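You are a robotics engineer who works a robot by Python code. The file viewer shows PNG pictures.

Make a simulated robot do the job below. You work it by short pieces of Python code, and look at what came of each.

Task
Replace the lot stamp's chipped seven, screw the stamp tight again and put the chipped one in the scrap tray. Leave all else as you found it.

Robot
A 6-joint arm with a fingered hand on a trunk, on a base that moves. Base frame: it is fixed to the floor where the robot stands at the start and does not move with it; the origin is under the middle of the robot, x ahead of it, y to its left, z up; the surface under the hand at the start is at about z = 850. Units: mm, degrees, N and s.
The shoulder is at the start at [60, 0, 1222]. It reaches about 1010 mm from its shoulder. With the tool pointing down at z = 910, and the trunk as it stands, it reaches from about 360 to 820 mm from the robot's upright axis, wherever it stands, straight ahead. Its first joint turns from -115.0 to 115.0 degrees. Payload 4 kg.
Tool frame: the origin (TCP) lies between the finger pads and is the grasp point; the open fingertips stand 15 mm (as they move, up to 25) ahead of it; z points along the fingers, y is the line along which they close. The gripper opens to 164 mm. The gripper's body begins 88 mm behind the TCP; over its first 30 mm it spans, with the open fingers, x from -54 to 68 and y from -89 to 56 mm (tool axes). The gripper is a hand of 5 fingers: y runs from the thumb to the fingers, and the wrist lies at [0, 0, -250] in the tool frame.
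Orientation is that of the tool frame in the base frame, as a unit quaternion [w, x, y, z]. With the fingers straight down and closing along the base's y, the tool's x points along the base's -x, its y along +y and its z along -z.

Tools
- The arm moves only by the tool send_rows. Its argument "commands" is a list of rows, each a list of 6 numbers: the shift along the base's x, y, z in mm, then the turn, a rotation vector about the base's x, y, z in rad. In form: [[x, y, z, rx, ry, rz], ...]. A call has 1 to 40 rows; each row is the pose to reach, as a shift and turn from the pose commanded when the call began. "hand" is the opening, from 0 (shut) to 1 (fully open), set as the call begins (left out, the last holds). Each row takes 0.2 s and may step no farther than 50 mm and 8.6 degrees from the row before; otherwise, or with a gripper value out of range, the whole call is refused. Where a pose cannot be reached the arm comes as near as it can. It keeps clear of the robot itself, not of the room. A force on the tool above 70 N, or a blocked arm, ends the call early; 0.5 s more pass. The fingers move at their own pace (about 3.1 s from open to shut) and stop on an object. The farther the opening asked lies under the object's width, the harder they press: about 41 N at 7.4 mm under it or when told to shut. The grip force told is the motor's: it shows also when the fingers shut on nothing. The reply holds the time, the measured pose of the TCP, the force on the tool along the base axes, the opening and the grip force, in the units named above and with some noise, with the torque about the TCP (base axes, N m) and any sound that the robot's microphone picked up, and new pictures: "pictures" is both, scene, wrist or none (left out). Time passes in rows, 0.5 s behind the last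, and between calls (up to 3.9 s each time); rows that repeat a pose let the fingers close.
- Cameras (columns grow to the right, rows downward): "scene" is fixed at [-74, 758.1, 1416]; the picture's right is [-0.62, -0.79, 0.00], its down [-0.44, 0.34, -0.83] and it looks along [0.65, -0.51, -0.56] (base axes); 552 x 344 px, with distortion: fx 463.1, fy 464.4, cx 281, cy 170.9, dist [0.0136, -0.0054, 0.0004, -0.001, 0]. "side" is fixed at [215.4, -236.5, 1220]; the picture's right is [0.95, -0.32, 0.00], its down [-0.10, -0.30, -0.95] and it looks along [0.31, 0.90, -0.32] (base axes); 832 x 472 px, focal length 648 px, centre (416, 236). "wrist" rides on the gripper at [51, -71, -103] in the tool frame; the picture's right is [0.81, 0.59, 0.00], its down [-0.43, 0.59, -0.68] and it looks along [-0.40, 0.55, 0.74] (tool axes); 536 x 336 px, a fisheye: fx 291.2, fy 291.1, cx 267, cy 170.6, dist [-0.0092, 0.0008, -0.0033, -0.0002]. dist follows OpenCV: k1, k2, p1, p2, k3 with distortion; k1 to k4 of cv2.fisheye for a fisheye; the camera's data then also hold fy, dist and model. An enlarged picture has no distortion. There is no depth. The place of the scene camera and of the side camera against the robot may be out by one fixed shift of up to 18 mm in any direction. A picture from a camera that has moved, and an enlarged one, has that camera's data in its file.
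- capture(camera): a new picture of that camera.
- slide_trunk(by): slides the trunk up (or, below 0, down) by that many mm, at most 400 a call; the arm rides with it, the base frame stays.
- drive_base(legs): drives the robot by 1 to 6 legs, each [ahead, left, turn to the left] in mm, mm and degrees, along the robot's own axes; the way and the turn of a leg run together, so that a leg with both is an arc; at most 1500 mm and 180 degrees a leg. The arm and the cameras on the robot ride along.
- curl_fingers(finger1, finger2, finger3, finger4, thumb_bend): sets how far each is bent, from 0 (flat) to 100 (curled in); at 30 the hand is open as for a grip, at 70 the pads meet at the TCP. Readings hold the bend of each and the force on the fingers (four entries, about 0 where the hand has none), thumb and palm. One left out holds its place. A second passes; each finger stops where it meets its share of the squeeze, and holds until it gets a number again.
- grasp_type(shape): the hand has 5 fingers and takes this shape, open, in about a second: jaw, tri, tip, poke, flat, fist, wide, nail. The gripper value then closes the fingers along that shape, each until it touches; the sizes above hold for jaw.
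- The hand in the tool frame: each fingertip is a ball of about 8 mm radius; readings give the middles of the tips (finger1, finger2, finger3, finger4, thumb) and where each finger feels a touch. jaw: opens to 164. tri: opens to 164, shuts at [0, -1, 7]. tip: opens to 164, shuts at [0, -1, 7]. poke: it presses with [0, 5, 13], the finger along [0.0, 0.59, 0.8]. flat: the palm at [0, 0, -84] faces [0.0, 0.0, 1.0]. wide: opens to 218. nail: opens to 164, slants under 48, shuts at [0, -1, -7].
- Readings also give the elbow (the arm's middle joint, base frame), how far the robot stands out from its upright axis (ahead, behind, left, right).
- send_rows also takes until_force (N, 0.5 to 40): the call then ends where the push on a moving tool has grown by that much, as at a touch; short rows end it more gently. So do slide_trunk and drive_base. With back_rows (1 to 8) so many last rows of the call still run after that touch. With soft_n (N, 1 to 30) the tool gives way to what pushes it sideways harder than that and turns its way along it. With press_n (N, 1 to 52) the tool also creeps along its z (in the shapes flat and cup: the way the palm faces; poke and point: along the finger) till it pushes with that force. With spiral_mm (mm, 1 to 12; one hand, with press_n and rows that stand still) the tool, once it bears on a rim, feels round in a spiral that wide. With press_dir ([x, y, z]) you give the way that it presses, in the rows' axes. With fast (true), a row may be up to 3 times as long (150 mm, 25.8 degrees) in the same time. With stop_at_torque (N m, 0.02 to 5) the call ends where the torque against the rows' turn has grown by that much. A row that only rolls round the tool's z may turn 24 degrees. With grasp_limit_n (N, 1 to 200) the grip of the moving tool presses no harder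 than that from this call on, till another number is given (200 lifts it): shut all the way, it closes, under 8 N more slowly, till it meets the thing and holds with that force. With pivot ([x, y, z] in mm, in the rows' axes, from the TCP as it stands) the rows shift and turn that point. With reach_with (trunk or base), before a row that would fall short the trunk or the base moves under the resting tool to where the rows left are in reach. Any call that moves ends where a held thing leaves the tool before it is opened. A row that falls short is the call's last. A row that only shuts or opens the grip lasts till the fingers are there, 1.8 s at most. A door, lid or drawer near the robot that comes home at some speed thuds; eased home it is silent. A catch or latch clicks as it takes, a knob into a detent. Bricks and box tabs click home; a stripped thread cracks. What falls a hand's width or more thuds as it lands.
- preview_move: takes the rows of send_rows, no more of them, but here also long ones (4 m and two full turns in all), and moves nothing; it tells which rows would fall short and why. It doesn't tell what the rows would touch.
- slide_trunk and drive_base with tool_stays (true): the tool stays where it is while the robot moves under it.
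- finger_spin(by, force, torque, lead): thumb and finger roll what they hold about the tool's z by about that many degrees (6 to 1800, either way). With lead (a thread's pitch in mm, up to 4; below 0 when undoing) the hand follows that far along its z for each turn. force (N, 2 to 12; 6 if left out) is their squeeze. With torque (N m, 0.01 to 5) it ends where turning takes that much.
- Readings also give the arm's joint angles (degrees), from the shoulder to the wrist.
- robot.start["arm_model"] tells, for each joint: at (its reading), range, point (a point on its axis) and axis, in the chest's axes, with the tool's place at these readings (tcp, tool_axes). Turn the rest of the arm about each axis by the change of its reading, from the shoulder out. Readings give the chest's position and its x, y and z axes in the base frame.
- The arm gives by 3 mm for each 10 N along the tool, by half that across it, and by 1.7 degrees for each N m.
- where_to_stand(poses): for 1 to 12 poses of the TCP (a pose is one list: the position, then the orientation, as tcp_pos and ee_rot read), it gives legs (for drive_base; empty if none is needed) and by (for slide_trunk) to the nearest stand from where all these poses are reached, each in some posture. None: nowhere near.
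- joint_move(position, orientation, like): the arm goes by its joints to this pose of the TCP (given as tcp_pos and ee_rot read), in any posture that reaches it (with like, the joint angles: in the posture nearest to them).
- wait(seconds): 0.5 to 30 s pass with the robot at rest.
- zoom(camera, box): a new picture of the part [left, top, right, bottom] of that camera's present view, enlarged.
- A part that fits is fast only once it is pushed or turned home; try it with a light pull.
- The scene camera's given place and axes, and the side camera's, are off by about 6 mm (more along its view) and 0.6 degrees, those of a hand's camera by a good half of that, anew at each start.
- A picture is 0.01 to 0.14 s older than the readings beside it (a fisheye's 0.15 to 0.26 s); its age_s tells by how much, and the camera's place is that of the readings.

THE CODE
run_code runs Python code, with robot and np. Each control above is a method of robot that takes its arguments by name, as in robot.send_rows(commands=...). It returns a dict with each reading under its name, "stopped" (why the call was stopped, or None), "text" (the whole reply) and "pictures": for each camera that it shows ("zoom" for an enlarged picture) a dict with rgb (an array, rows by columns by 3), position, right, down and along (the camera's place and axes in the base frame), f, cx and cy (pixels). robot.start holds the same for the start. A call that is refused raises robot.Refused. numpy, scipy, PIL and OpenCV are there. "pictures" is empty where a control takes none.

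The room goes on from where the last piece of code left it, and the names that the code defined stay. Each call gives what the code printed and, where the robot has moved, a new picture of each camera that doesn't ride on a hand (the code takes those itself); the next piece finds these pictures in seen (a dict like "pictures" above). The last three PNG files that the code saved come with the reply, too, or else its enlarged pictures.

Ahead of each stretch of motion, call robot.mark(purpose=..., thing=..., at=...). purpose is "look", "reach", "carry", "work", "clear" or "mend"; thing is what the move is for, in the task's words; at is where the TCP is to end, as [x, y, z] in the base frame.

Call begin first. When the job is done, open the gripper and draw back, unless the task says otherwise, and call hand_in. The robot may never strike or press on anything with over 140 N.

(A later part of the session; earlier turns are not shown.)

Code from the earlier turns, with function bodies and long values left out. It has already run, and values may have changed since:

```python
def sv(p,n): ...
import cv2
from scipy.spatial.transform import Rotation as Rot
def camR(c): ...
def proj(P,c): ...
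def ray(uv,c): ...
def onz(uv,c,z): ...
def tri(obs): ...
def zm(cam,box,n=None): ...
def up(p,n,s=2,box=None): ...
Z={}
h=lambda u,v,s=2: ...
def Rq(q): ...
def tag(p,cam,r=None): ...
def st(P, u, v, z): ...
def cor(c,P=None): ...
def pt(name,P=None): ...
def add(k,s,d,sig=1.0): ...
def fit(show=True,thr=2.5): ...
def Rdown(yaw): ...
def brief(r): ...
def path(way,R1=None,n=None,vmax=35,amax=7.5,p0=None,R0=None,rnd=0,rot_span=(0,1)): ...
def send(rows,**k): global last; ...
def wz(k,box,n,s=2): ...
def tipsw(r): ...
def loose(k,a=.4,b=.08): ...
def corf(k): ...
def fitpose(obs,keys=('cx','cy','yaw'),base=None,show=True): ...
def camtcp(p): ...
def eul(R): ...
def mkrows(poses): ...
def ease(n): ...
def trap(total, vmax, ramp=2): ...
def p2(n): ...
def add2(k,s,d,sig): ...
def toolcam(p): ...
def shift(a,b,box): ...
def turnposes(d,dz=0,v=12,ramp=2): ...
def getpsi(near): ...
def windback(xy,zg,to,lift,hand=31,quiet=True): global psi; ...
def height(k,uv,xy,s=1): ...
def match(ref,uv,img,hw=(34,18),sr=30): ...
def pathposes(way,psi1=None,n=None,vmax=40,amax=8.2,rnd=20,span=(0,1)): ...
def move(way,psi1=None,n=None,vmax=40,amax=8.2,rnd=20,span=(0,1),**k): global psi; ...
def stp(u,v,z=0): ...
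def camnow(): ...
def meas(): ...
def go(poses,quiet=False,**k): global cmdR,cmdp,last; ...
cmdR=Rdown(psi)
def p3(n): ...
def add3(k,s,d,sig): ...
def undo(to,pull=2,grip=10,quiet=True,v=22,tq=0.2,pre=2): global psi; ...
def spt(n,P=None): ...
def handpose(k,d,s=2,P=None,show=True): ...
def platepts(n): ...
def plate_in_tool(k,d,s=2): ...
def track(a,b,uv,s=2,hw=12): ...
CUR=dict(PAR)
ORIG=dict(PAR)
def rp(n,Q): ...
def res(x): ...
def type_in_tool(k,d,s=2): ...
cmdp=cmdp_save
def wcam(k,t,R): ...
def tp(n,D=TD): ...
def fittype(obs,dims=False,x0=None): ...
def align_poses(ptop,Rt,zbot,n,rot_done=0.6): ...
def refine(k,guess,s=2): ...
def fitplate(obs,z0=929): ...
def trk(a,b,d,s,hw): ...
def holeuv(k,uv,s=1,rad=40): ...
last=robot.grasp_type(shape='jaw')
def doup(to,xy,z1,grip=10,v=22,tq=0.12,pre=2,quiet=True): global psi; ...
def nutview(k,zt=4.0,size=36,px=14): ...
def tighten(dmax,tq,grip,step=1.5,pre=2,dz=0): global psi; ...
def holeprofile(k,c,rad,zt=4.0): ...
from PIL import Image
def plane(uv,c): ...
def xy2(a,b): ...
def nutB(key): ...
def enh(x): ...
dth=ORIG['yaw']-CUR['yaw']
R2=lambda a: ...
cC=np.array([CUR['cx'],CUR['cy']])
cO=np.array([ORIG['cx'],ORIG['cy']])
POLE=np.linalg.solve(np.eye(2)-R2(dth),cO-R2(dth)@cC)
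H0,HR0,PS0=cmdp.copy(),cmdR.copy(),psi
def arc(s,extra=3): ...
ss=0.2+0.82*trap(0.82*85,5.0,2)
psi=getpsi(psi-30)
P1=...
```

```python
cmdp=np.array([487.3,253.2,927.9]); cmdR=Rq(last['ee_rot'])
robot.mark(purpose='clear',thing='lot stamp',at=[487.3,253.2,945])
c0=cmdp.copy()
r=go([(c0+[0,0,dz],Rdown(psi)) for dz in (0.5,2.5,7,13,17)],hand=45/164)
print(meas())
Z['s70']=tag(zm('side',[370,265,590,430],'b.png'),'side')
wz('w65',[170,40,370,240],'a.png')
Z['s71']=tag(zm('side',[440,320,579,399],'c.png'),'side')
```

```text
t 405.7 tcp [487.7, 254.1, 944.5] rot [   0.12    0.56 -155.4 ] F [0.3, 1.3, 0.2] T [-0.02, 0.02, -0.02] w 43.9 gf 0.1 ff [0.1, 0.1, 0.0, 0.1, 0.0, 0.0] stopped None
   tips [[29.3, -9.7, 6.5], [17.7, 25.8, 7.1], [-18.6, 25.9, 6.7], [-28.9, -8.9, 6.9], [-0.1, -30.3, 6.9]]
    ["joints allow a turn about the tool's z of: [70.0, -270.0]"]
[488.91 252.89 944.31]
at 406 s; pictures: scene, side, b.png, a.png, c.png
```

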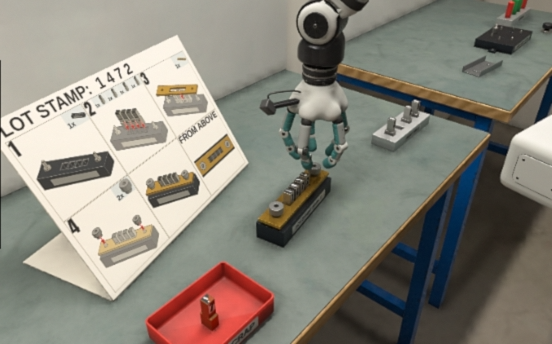

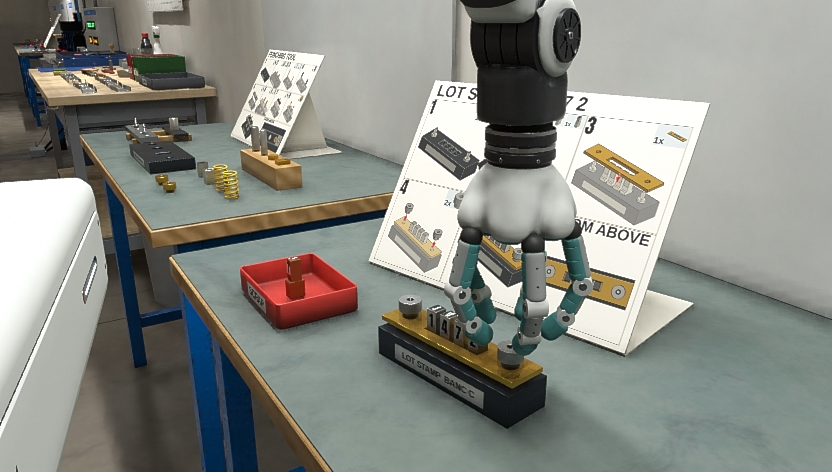

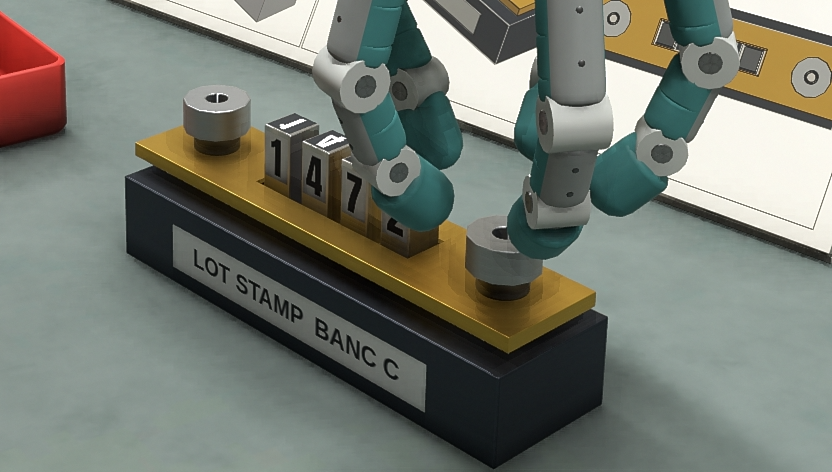

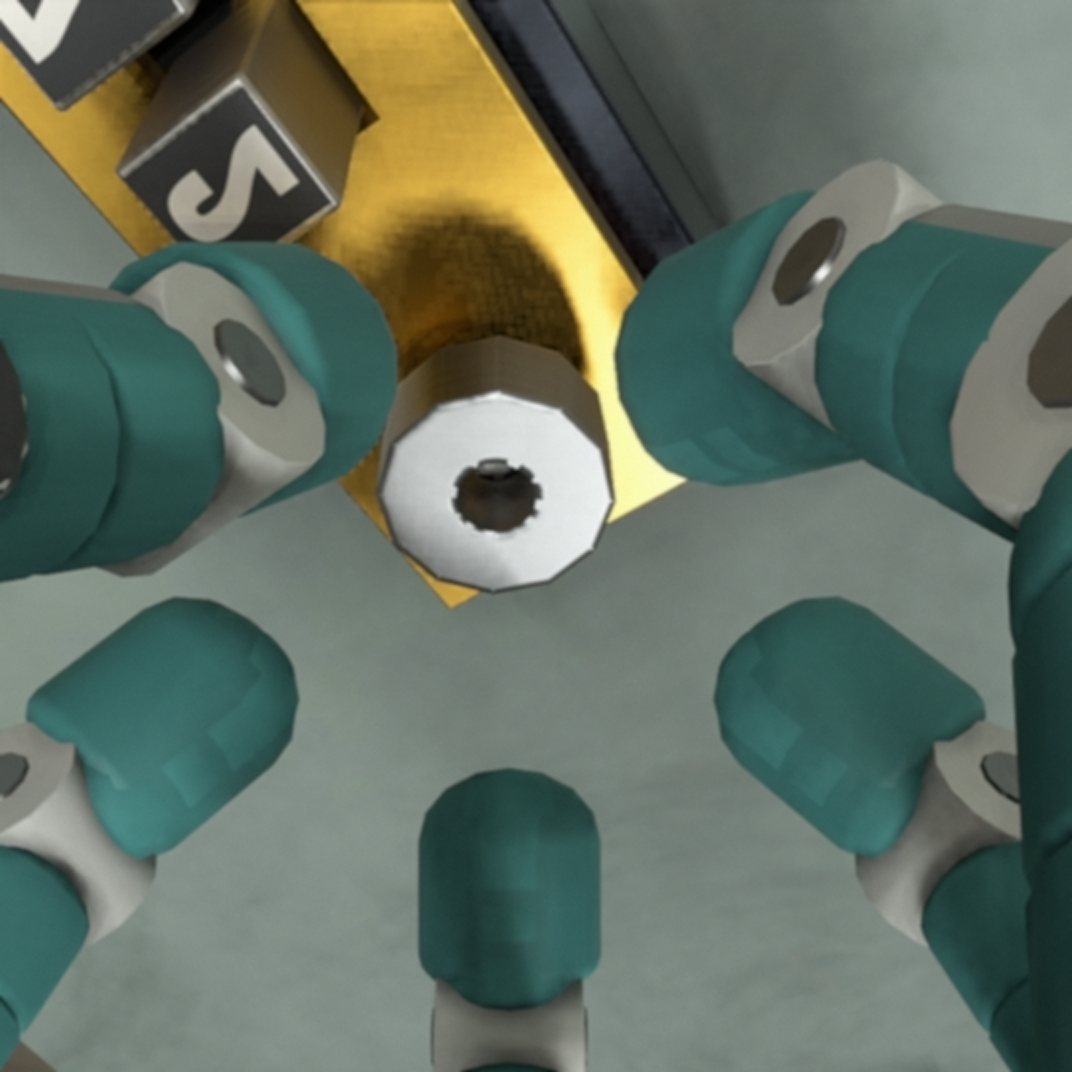

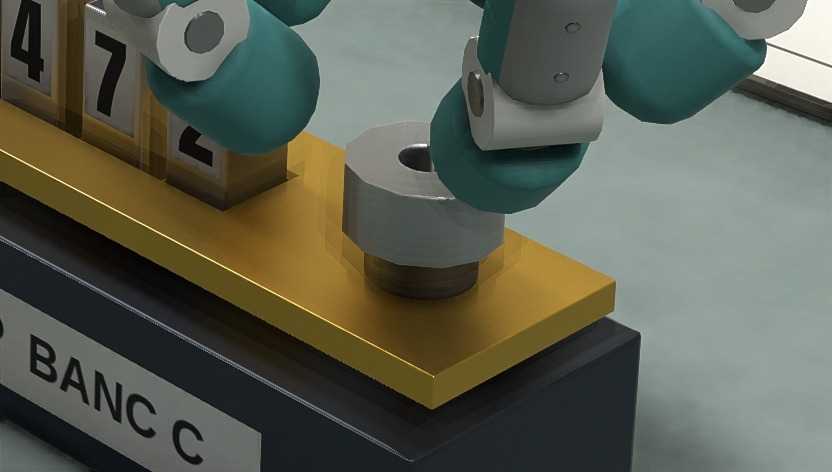

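```python
def rect(k,zt,ctr,rot,size=30,px=18):
    tc=toolcam(Z[k]); n=int(size*px); g=(np.arange(n)+.5)/px-size/2
    X,Y=np.meshgrid(g,g); Q=np.c_[X.ravel(),Y.ravel()]@R2(rot).T+ctr
    U=proj(np.c_[Q,np.full(len(Q),zt)],tc).astype(np.float32); return cv2.remap(Z[k]['rgb'],U[:,0].reshape(n,n),U[:,1].reshape(n,n),cv2.INTER_CUBIC)
def ang(k,a,b,z):
    tc=toolcam(Z[k]); A,B=onz(h(*a,2),tc,z),onz(h(*b,2),tc,z); return np.degrees(np.arctan2(*(B-A)[1::-1]))
# plate's front edge direction in the tool frame
e62=ang('w62',(598,0),(668,165),25); e65=ang('w65',(455,0),(640,285),49)
e62b=ang('w62',(45,0),(205,252),25); e65b=ang('w65',(0,102),(140,255),49)
print('edge',e62,e62b,e65,e65b)
c62=onz(h(509,482,2),toolcam(Z['w62']),5)[:2]; c65=onz(h(497,496,2),toolcam(Z['w65']),28.8)[:2]
f62=ang('w62',(484,375),(524,373),5); print('facet62',f62)
V=[(499,391),(557,408),(598,447),(613,500),(594,551),(550,581),(494,591),(438,579),(396,543),(381,493),(396,441),(441,404)]
tc=toolcam(Z['w65']); Pv=np.array([onz(h(*v,2),tc,28.8)[:2] for v in V]); Pv-=Pv.mean(0)
av=np.degrees(np.arctan2(Pv[:,1],Pv[:,0])); print(np.round(av,1),np.round(np.linalg.norm(Pv,axis=1),1))
v65=np.degrees(np.angle(np.mean(np.exp(1j*np.radians(av*12)))))/12
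m62=(e62+e62b)/2; m65=(e65+e65b)/2
print('vertex phase vs stamp: before',(f62+15-m62)%30,'after',(v65-m65)%30)
Image.fromarray(np.hstack([rect('w62',5,c62,m62),rect('w65',28.8,c65,m65)])).save('b.png')
```

```text
edge 101.23590150994998 103.55681341929673 92.19834440776494 91.35998268187876
facet62 32.75563828493956
[ -52.1  -23.6    6.    37.9   69.7   98.4  128.   157.6 -172.2 -141.4 -110.2  -80.1] [13.1 12.9 12.7 12.9 13.3 13.1 13.  13.2 13.  12.7 12.8 12.9]
vertex phase vs stamp: before 5.359280820316208 after 6.401355950702282
at 406 s; pictures: b.png
```

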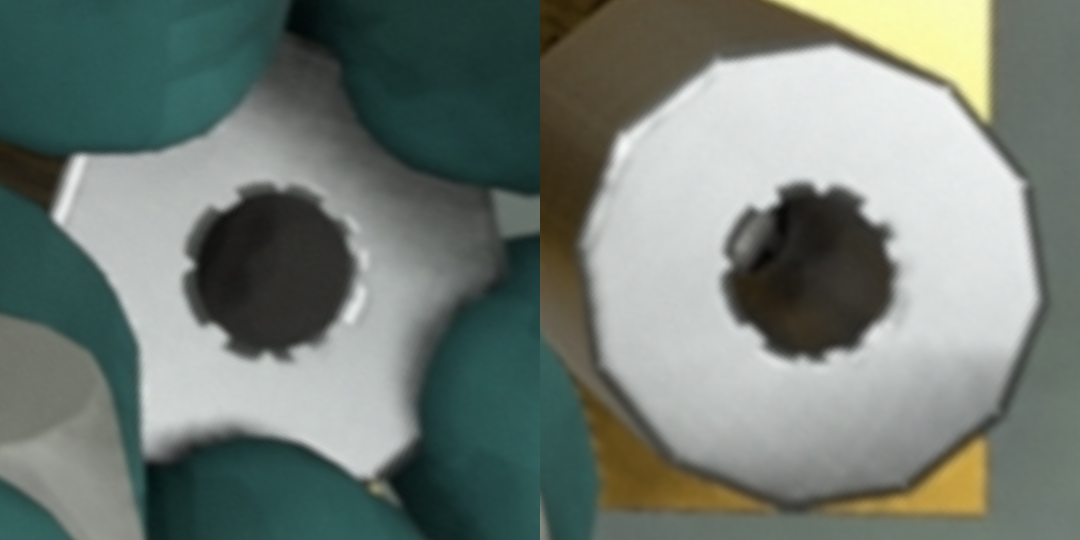

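```python
print(robot.start['tcp_pos'],robot.start['ee_rot'])
tgt=[470,170,1060]
robot.mark(purpose='clear',thing='lot stamp',at=tgt)
r=move([[cmdp[0],cmdp[1],1010],tgt],-110,n=9,rnd=40,hand=0.6)
Z['s72']=tag(zm('side',[370,265,590,430],'a.png'),'side')
Z['c25']=tag(zm('scene',[230,155,360,255]),'scene'); up(Z['c25'],'b.png',2)
wz('w66',[0,0,536,336],'c.png')
```

```text
[410.3, 377.5, 1040.4] [0.001, 0.0, 1.0, -0.001]
t 407.8 tcp [470.9, 173.3, 1060.6] rot [  -0.11    0.64 -109.95] F [0.5, 0.8, -0.1] T [0.01, 0.0, -0.01] w 97.8 gf 0.1 ff [0.1, 0.0, 0.0, 0.0, 0.0, 0.0] stopped None
   tips [[53.9, -17.8, 6.7], [34.2, 46.0, 7.1], [-32.5, 46.2, 6.6], [-54.1, -18.7, 6.8], [0.2, -56.7, 6.5]]
    ["joints allow a turn about the tool's z of: [130.0, -210.0]"]
at 408 s; pictures: scene, side, a.png, b.png, c.png
```

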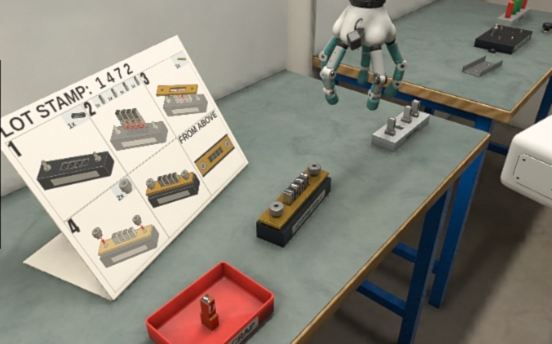

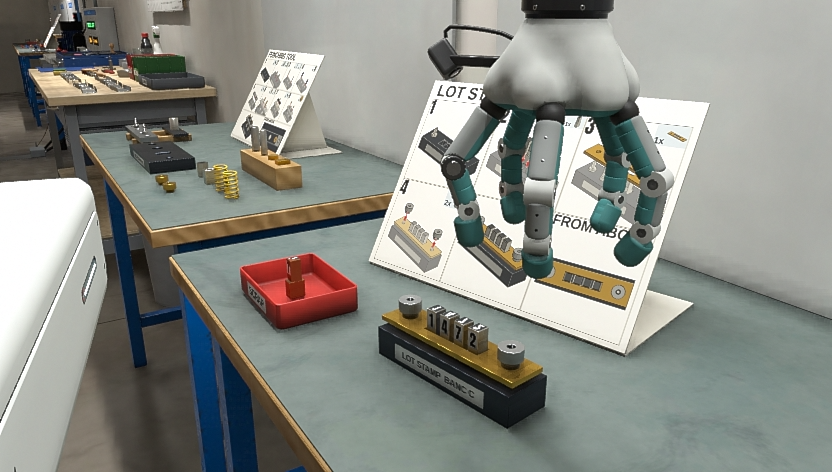

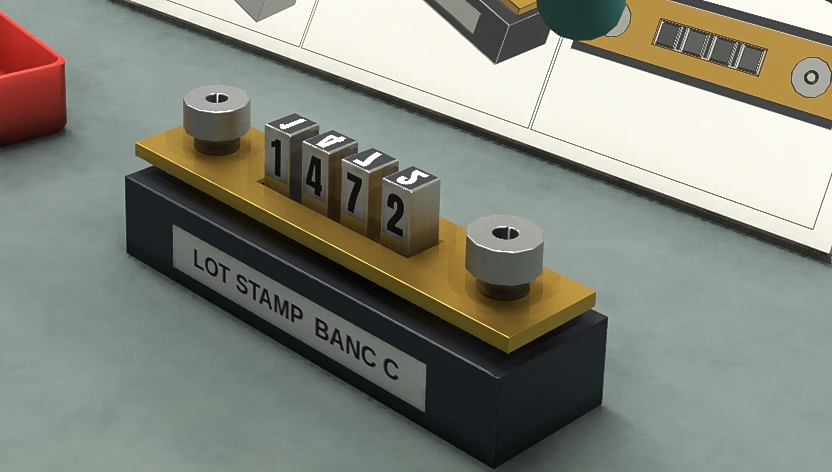

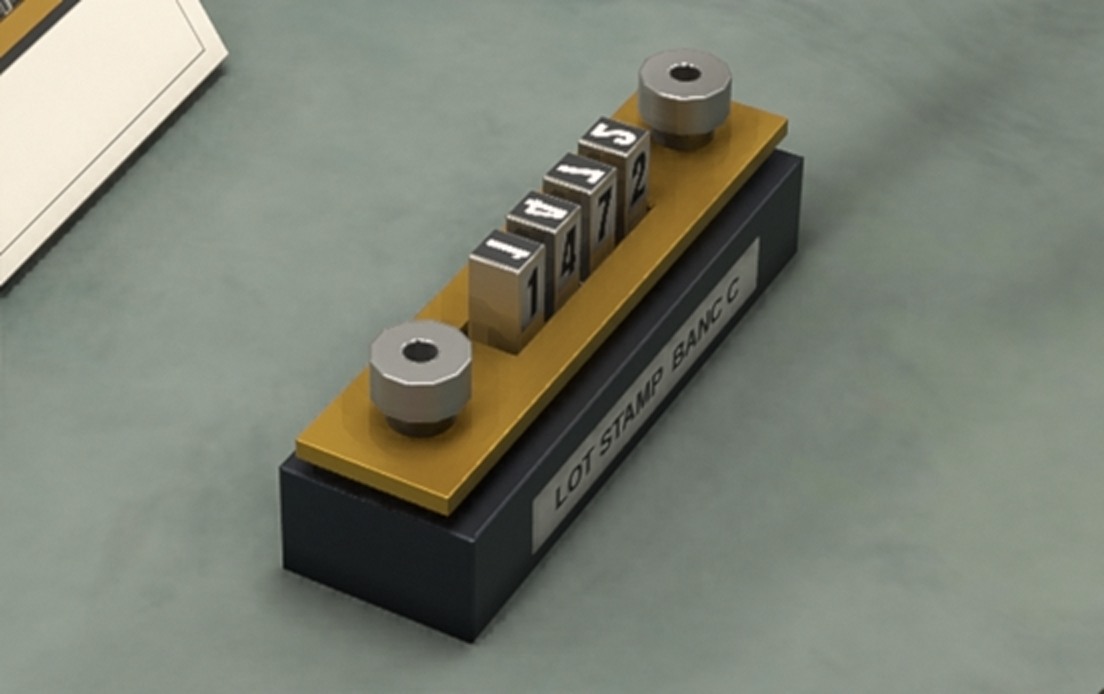

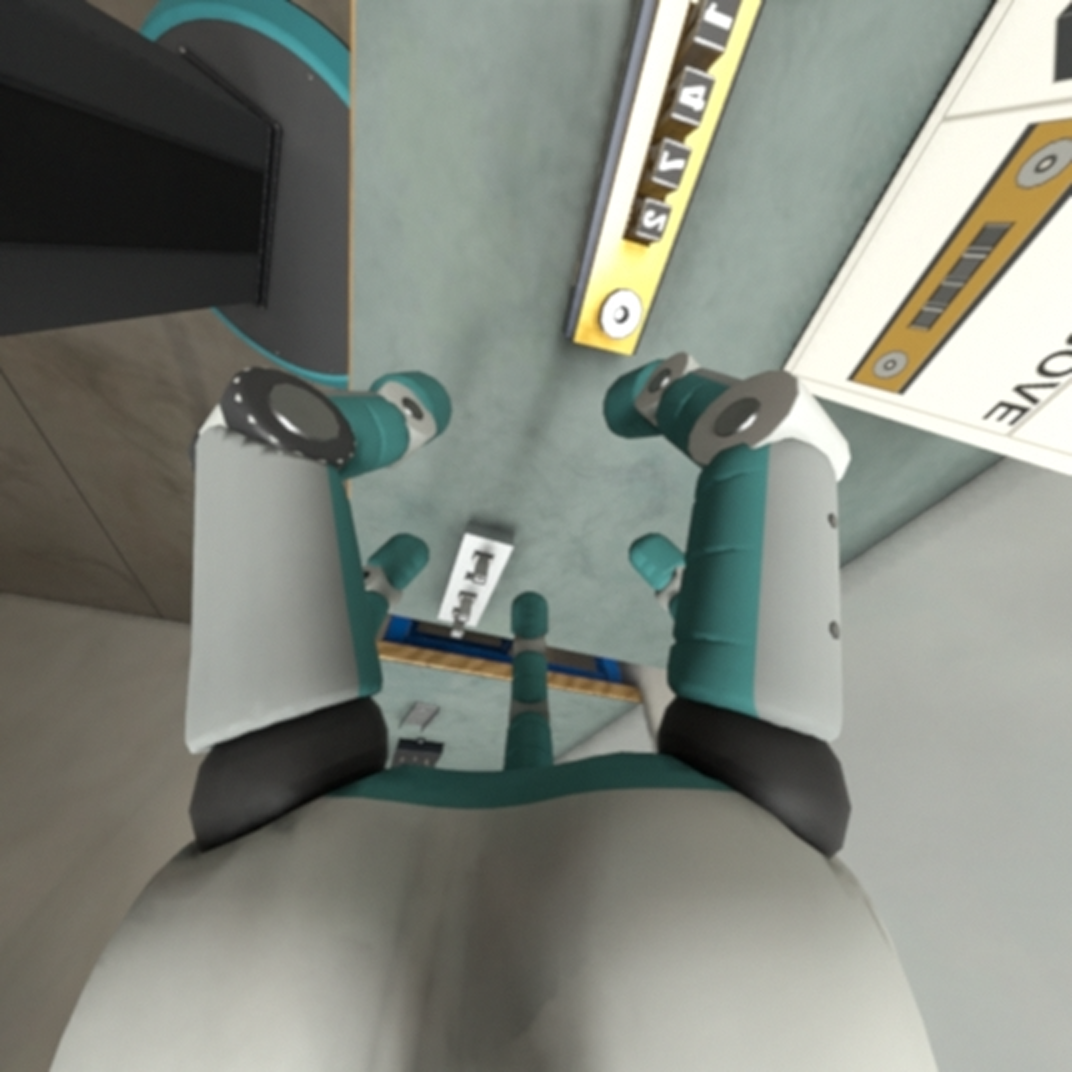

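```python
cs=cor(Z['s72']); cc=cor(Z['c25'])
print('nut A',tri([((217,98.5),cs),(h(421,350,2),cc)])); print('nut B',tri([((505.5,233.5),cs),(h(685,72,2),cc)]))
s0=robot.start['pictures']; a=robot.capture(camera='scene')['pictures']['scene']['rgb']; b=robot.capture(camera='side')['pictures']['side']['rgb']
Image.fromarray(cv2.resize(np.vstack([s0['scene']['rgb'],a]),None,fx=2,fy=2,interpolation=cv2.INTER_CUBIC)).save('a.png')
if 'side' in s0: Image.fromarray(np.vstack([s0['side']['rgb'],b])).save('b.png')
t=zm('side',[230,240,370,335])['rgb']; k=zm('scene',[360,92,445,156])['rgb']
Image.fromarray(np.vstack([t,cv2.resize(k,(t.shape[1],int(k.shape[0]*t.shape[1]/k.shape[1])))])).save('c.png')
```

```text
nut A (array([433.64, 388.18, 915.82]), [0.10235492716373072, 0.10235492716378926])
nut B (array([488.48, 254.05, 915.81]), [0.14886886613996816, 0.1488688661400258])
at 408 s; pictures: a.png, b.png, c.png
```

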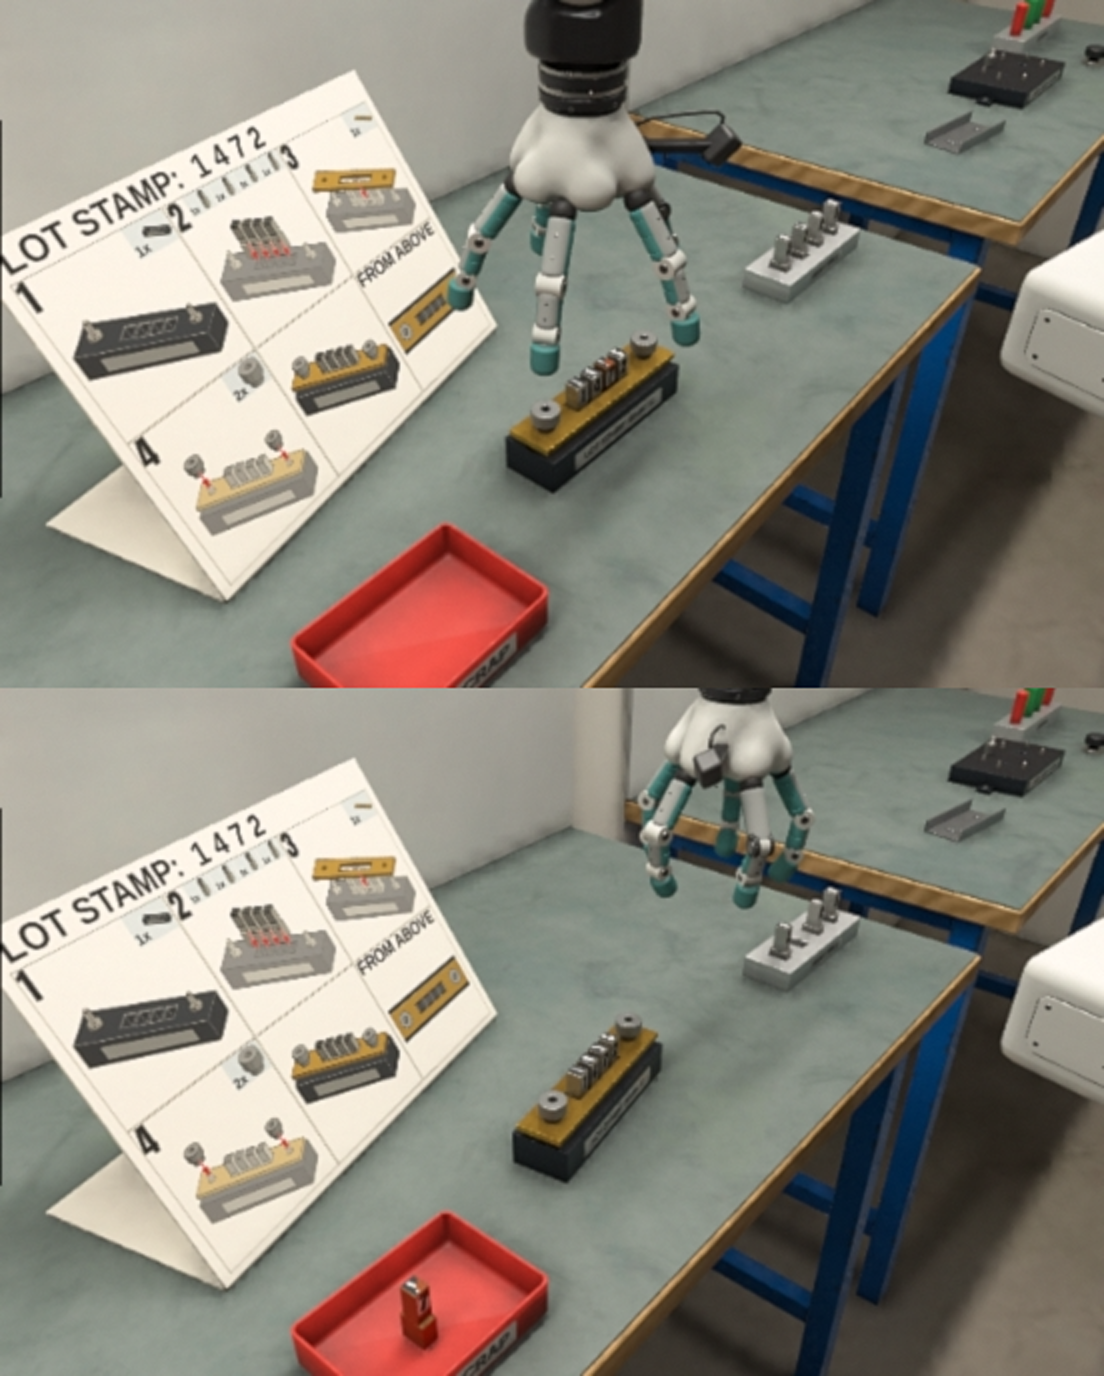

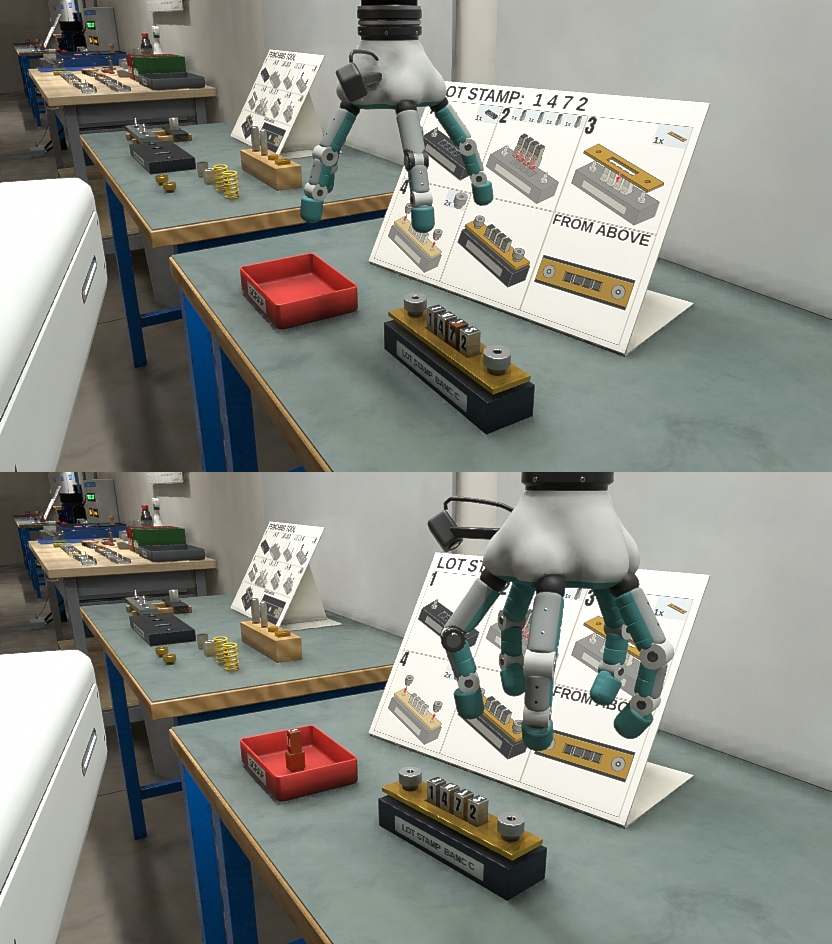

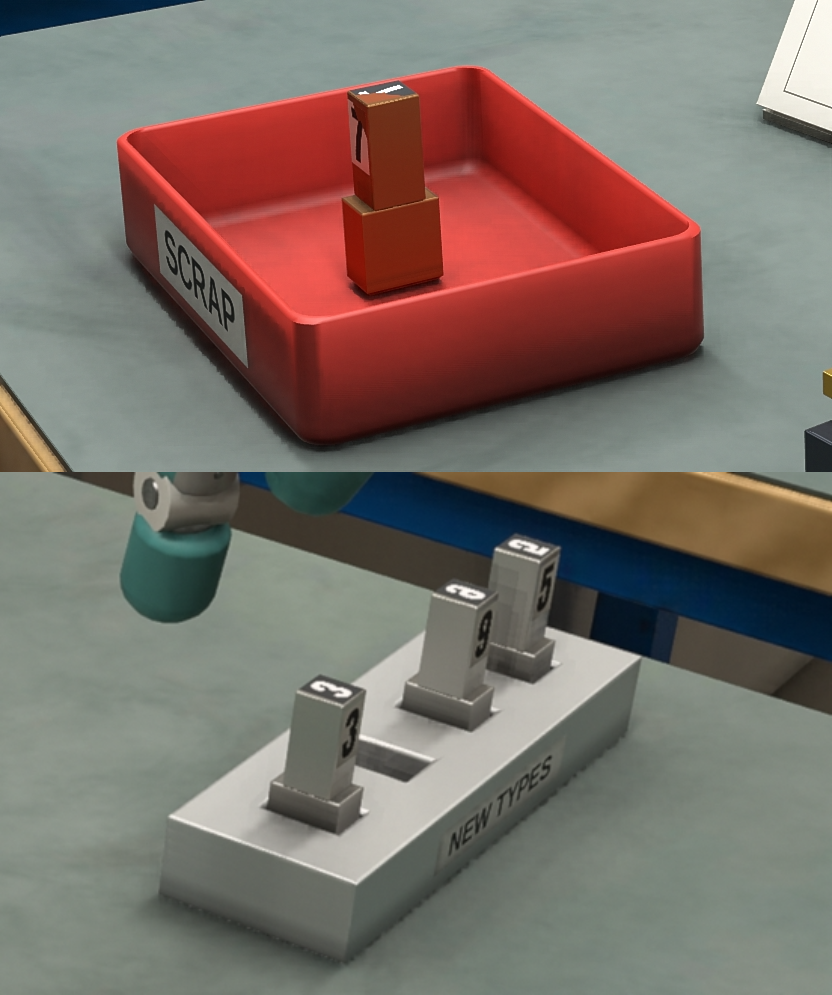

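Request:
hand_in()

```text
Handed in.
```

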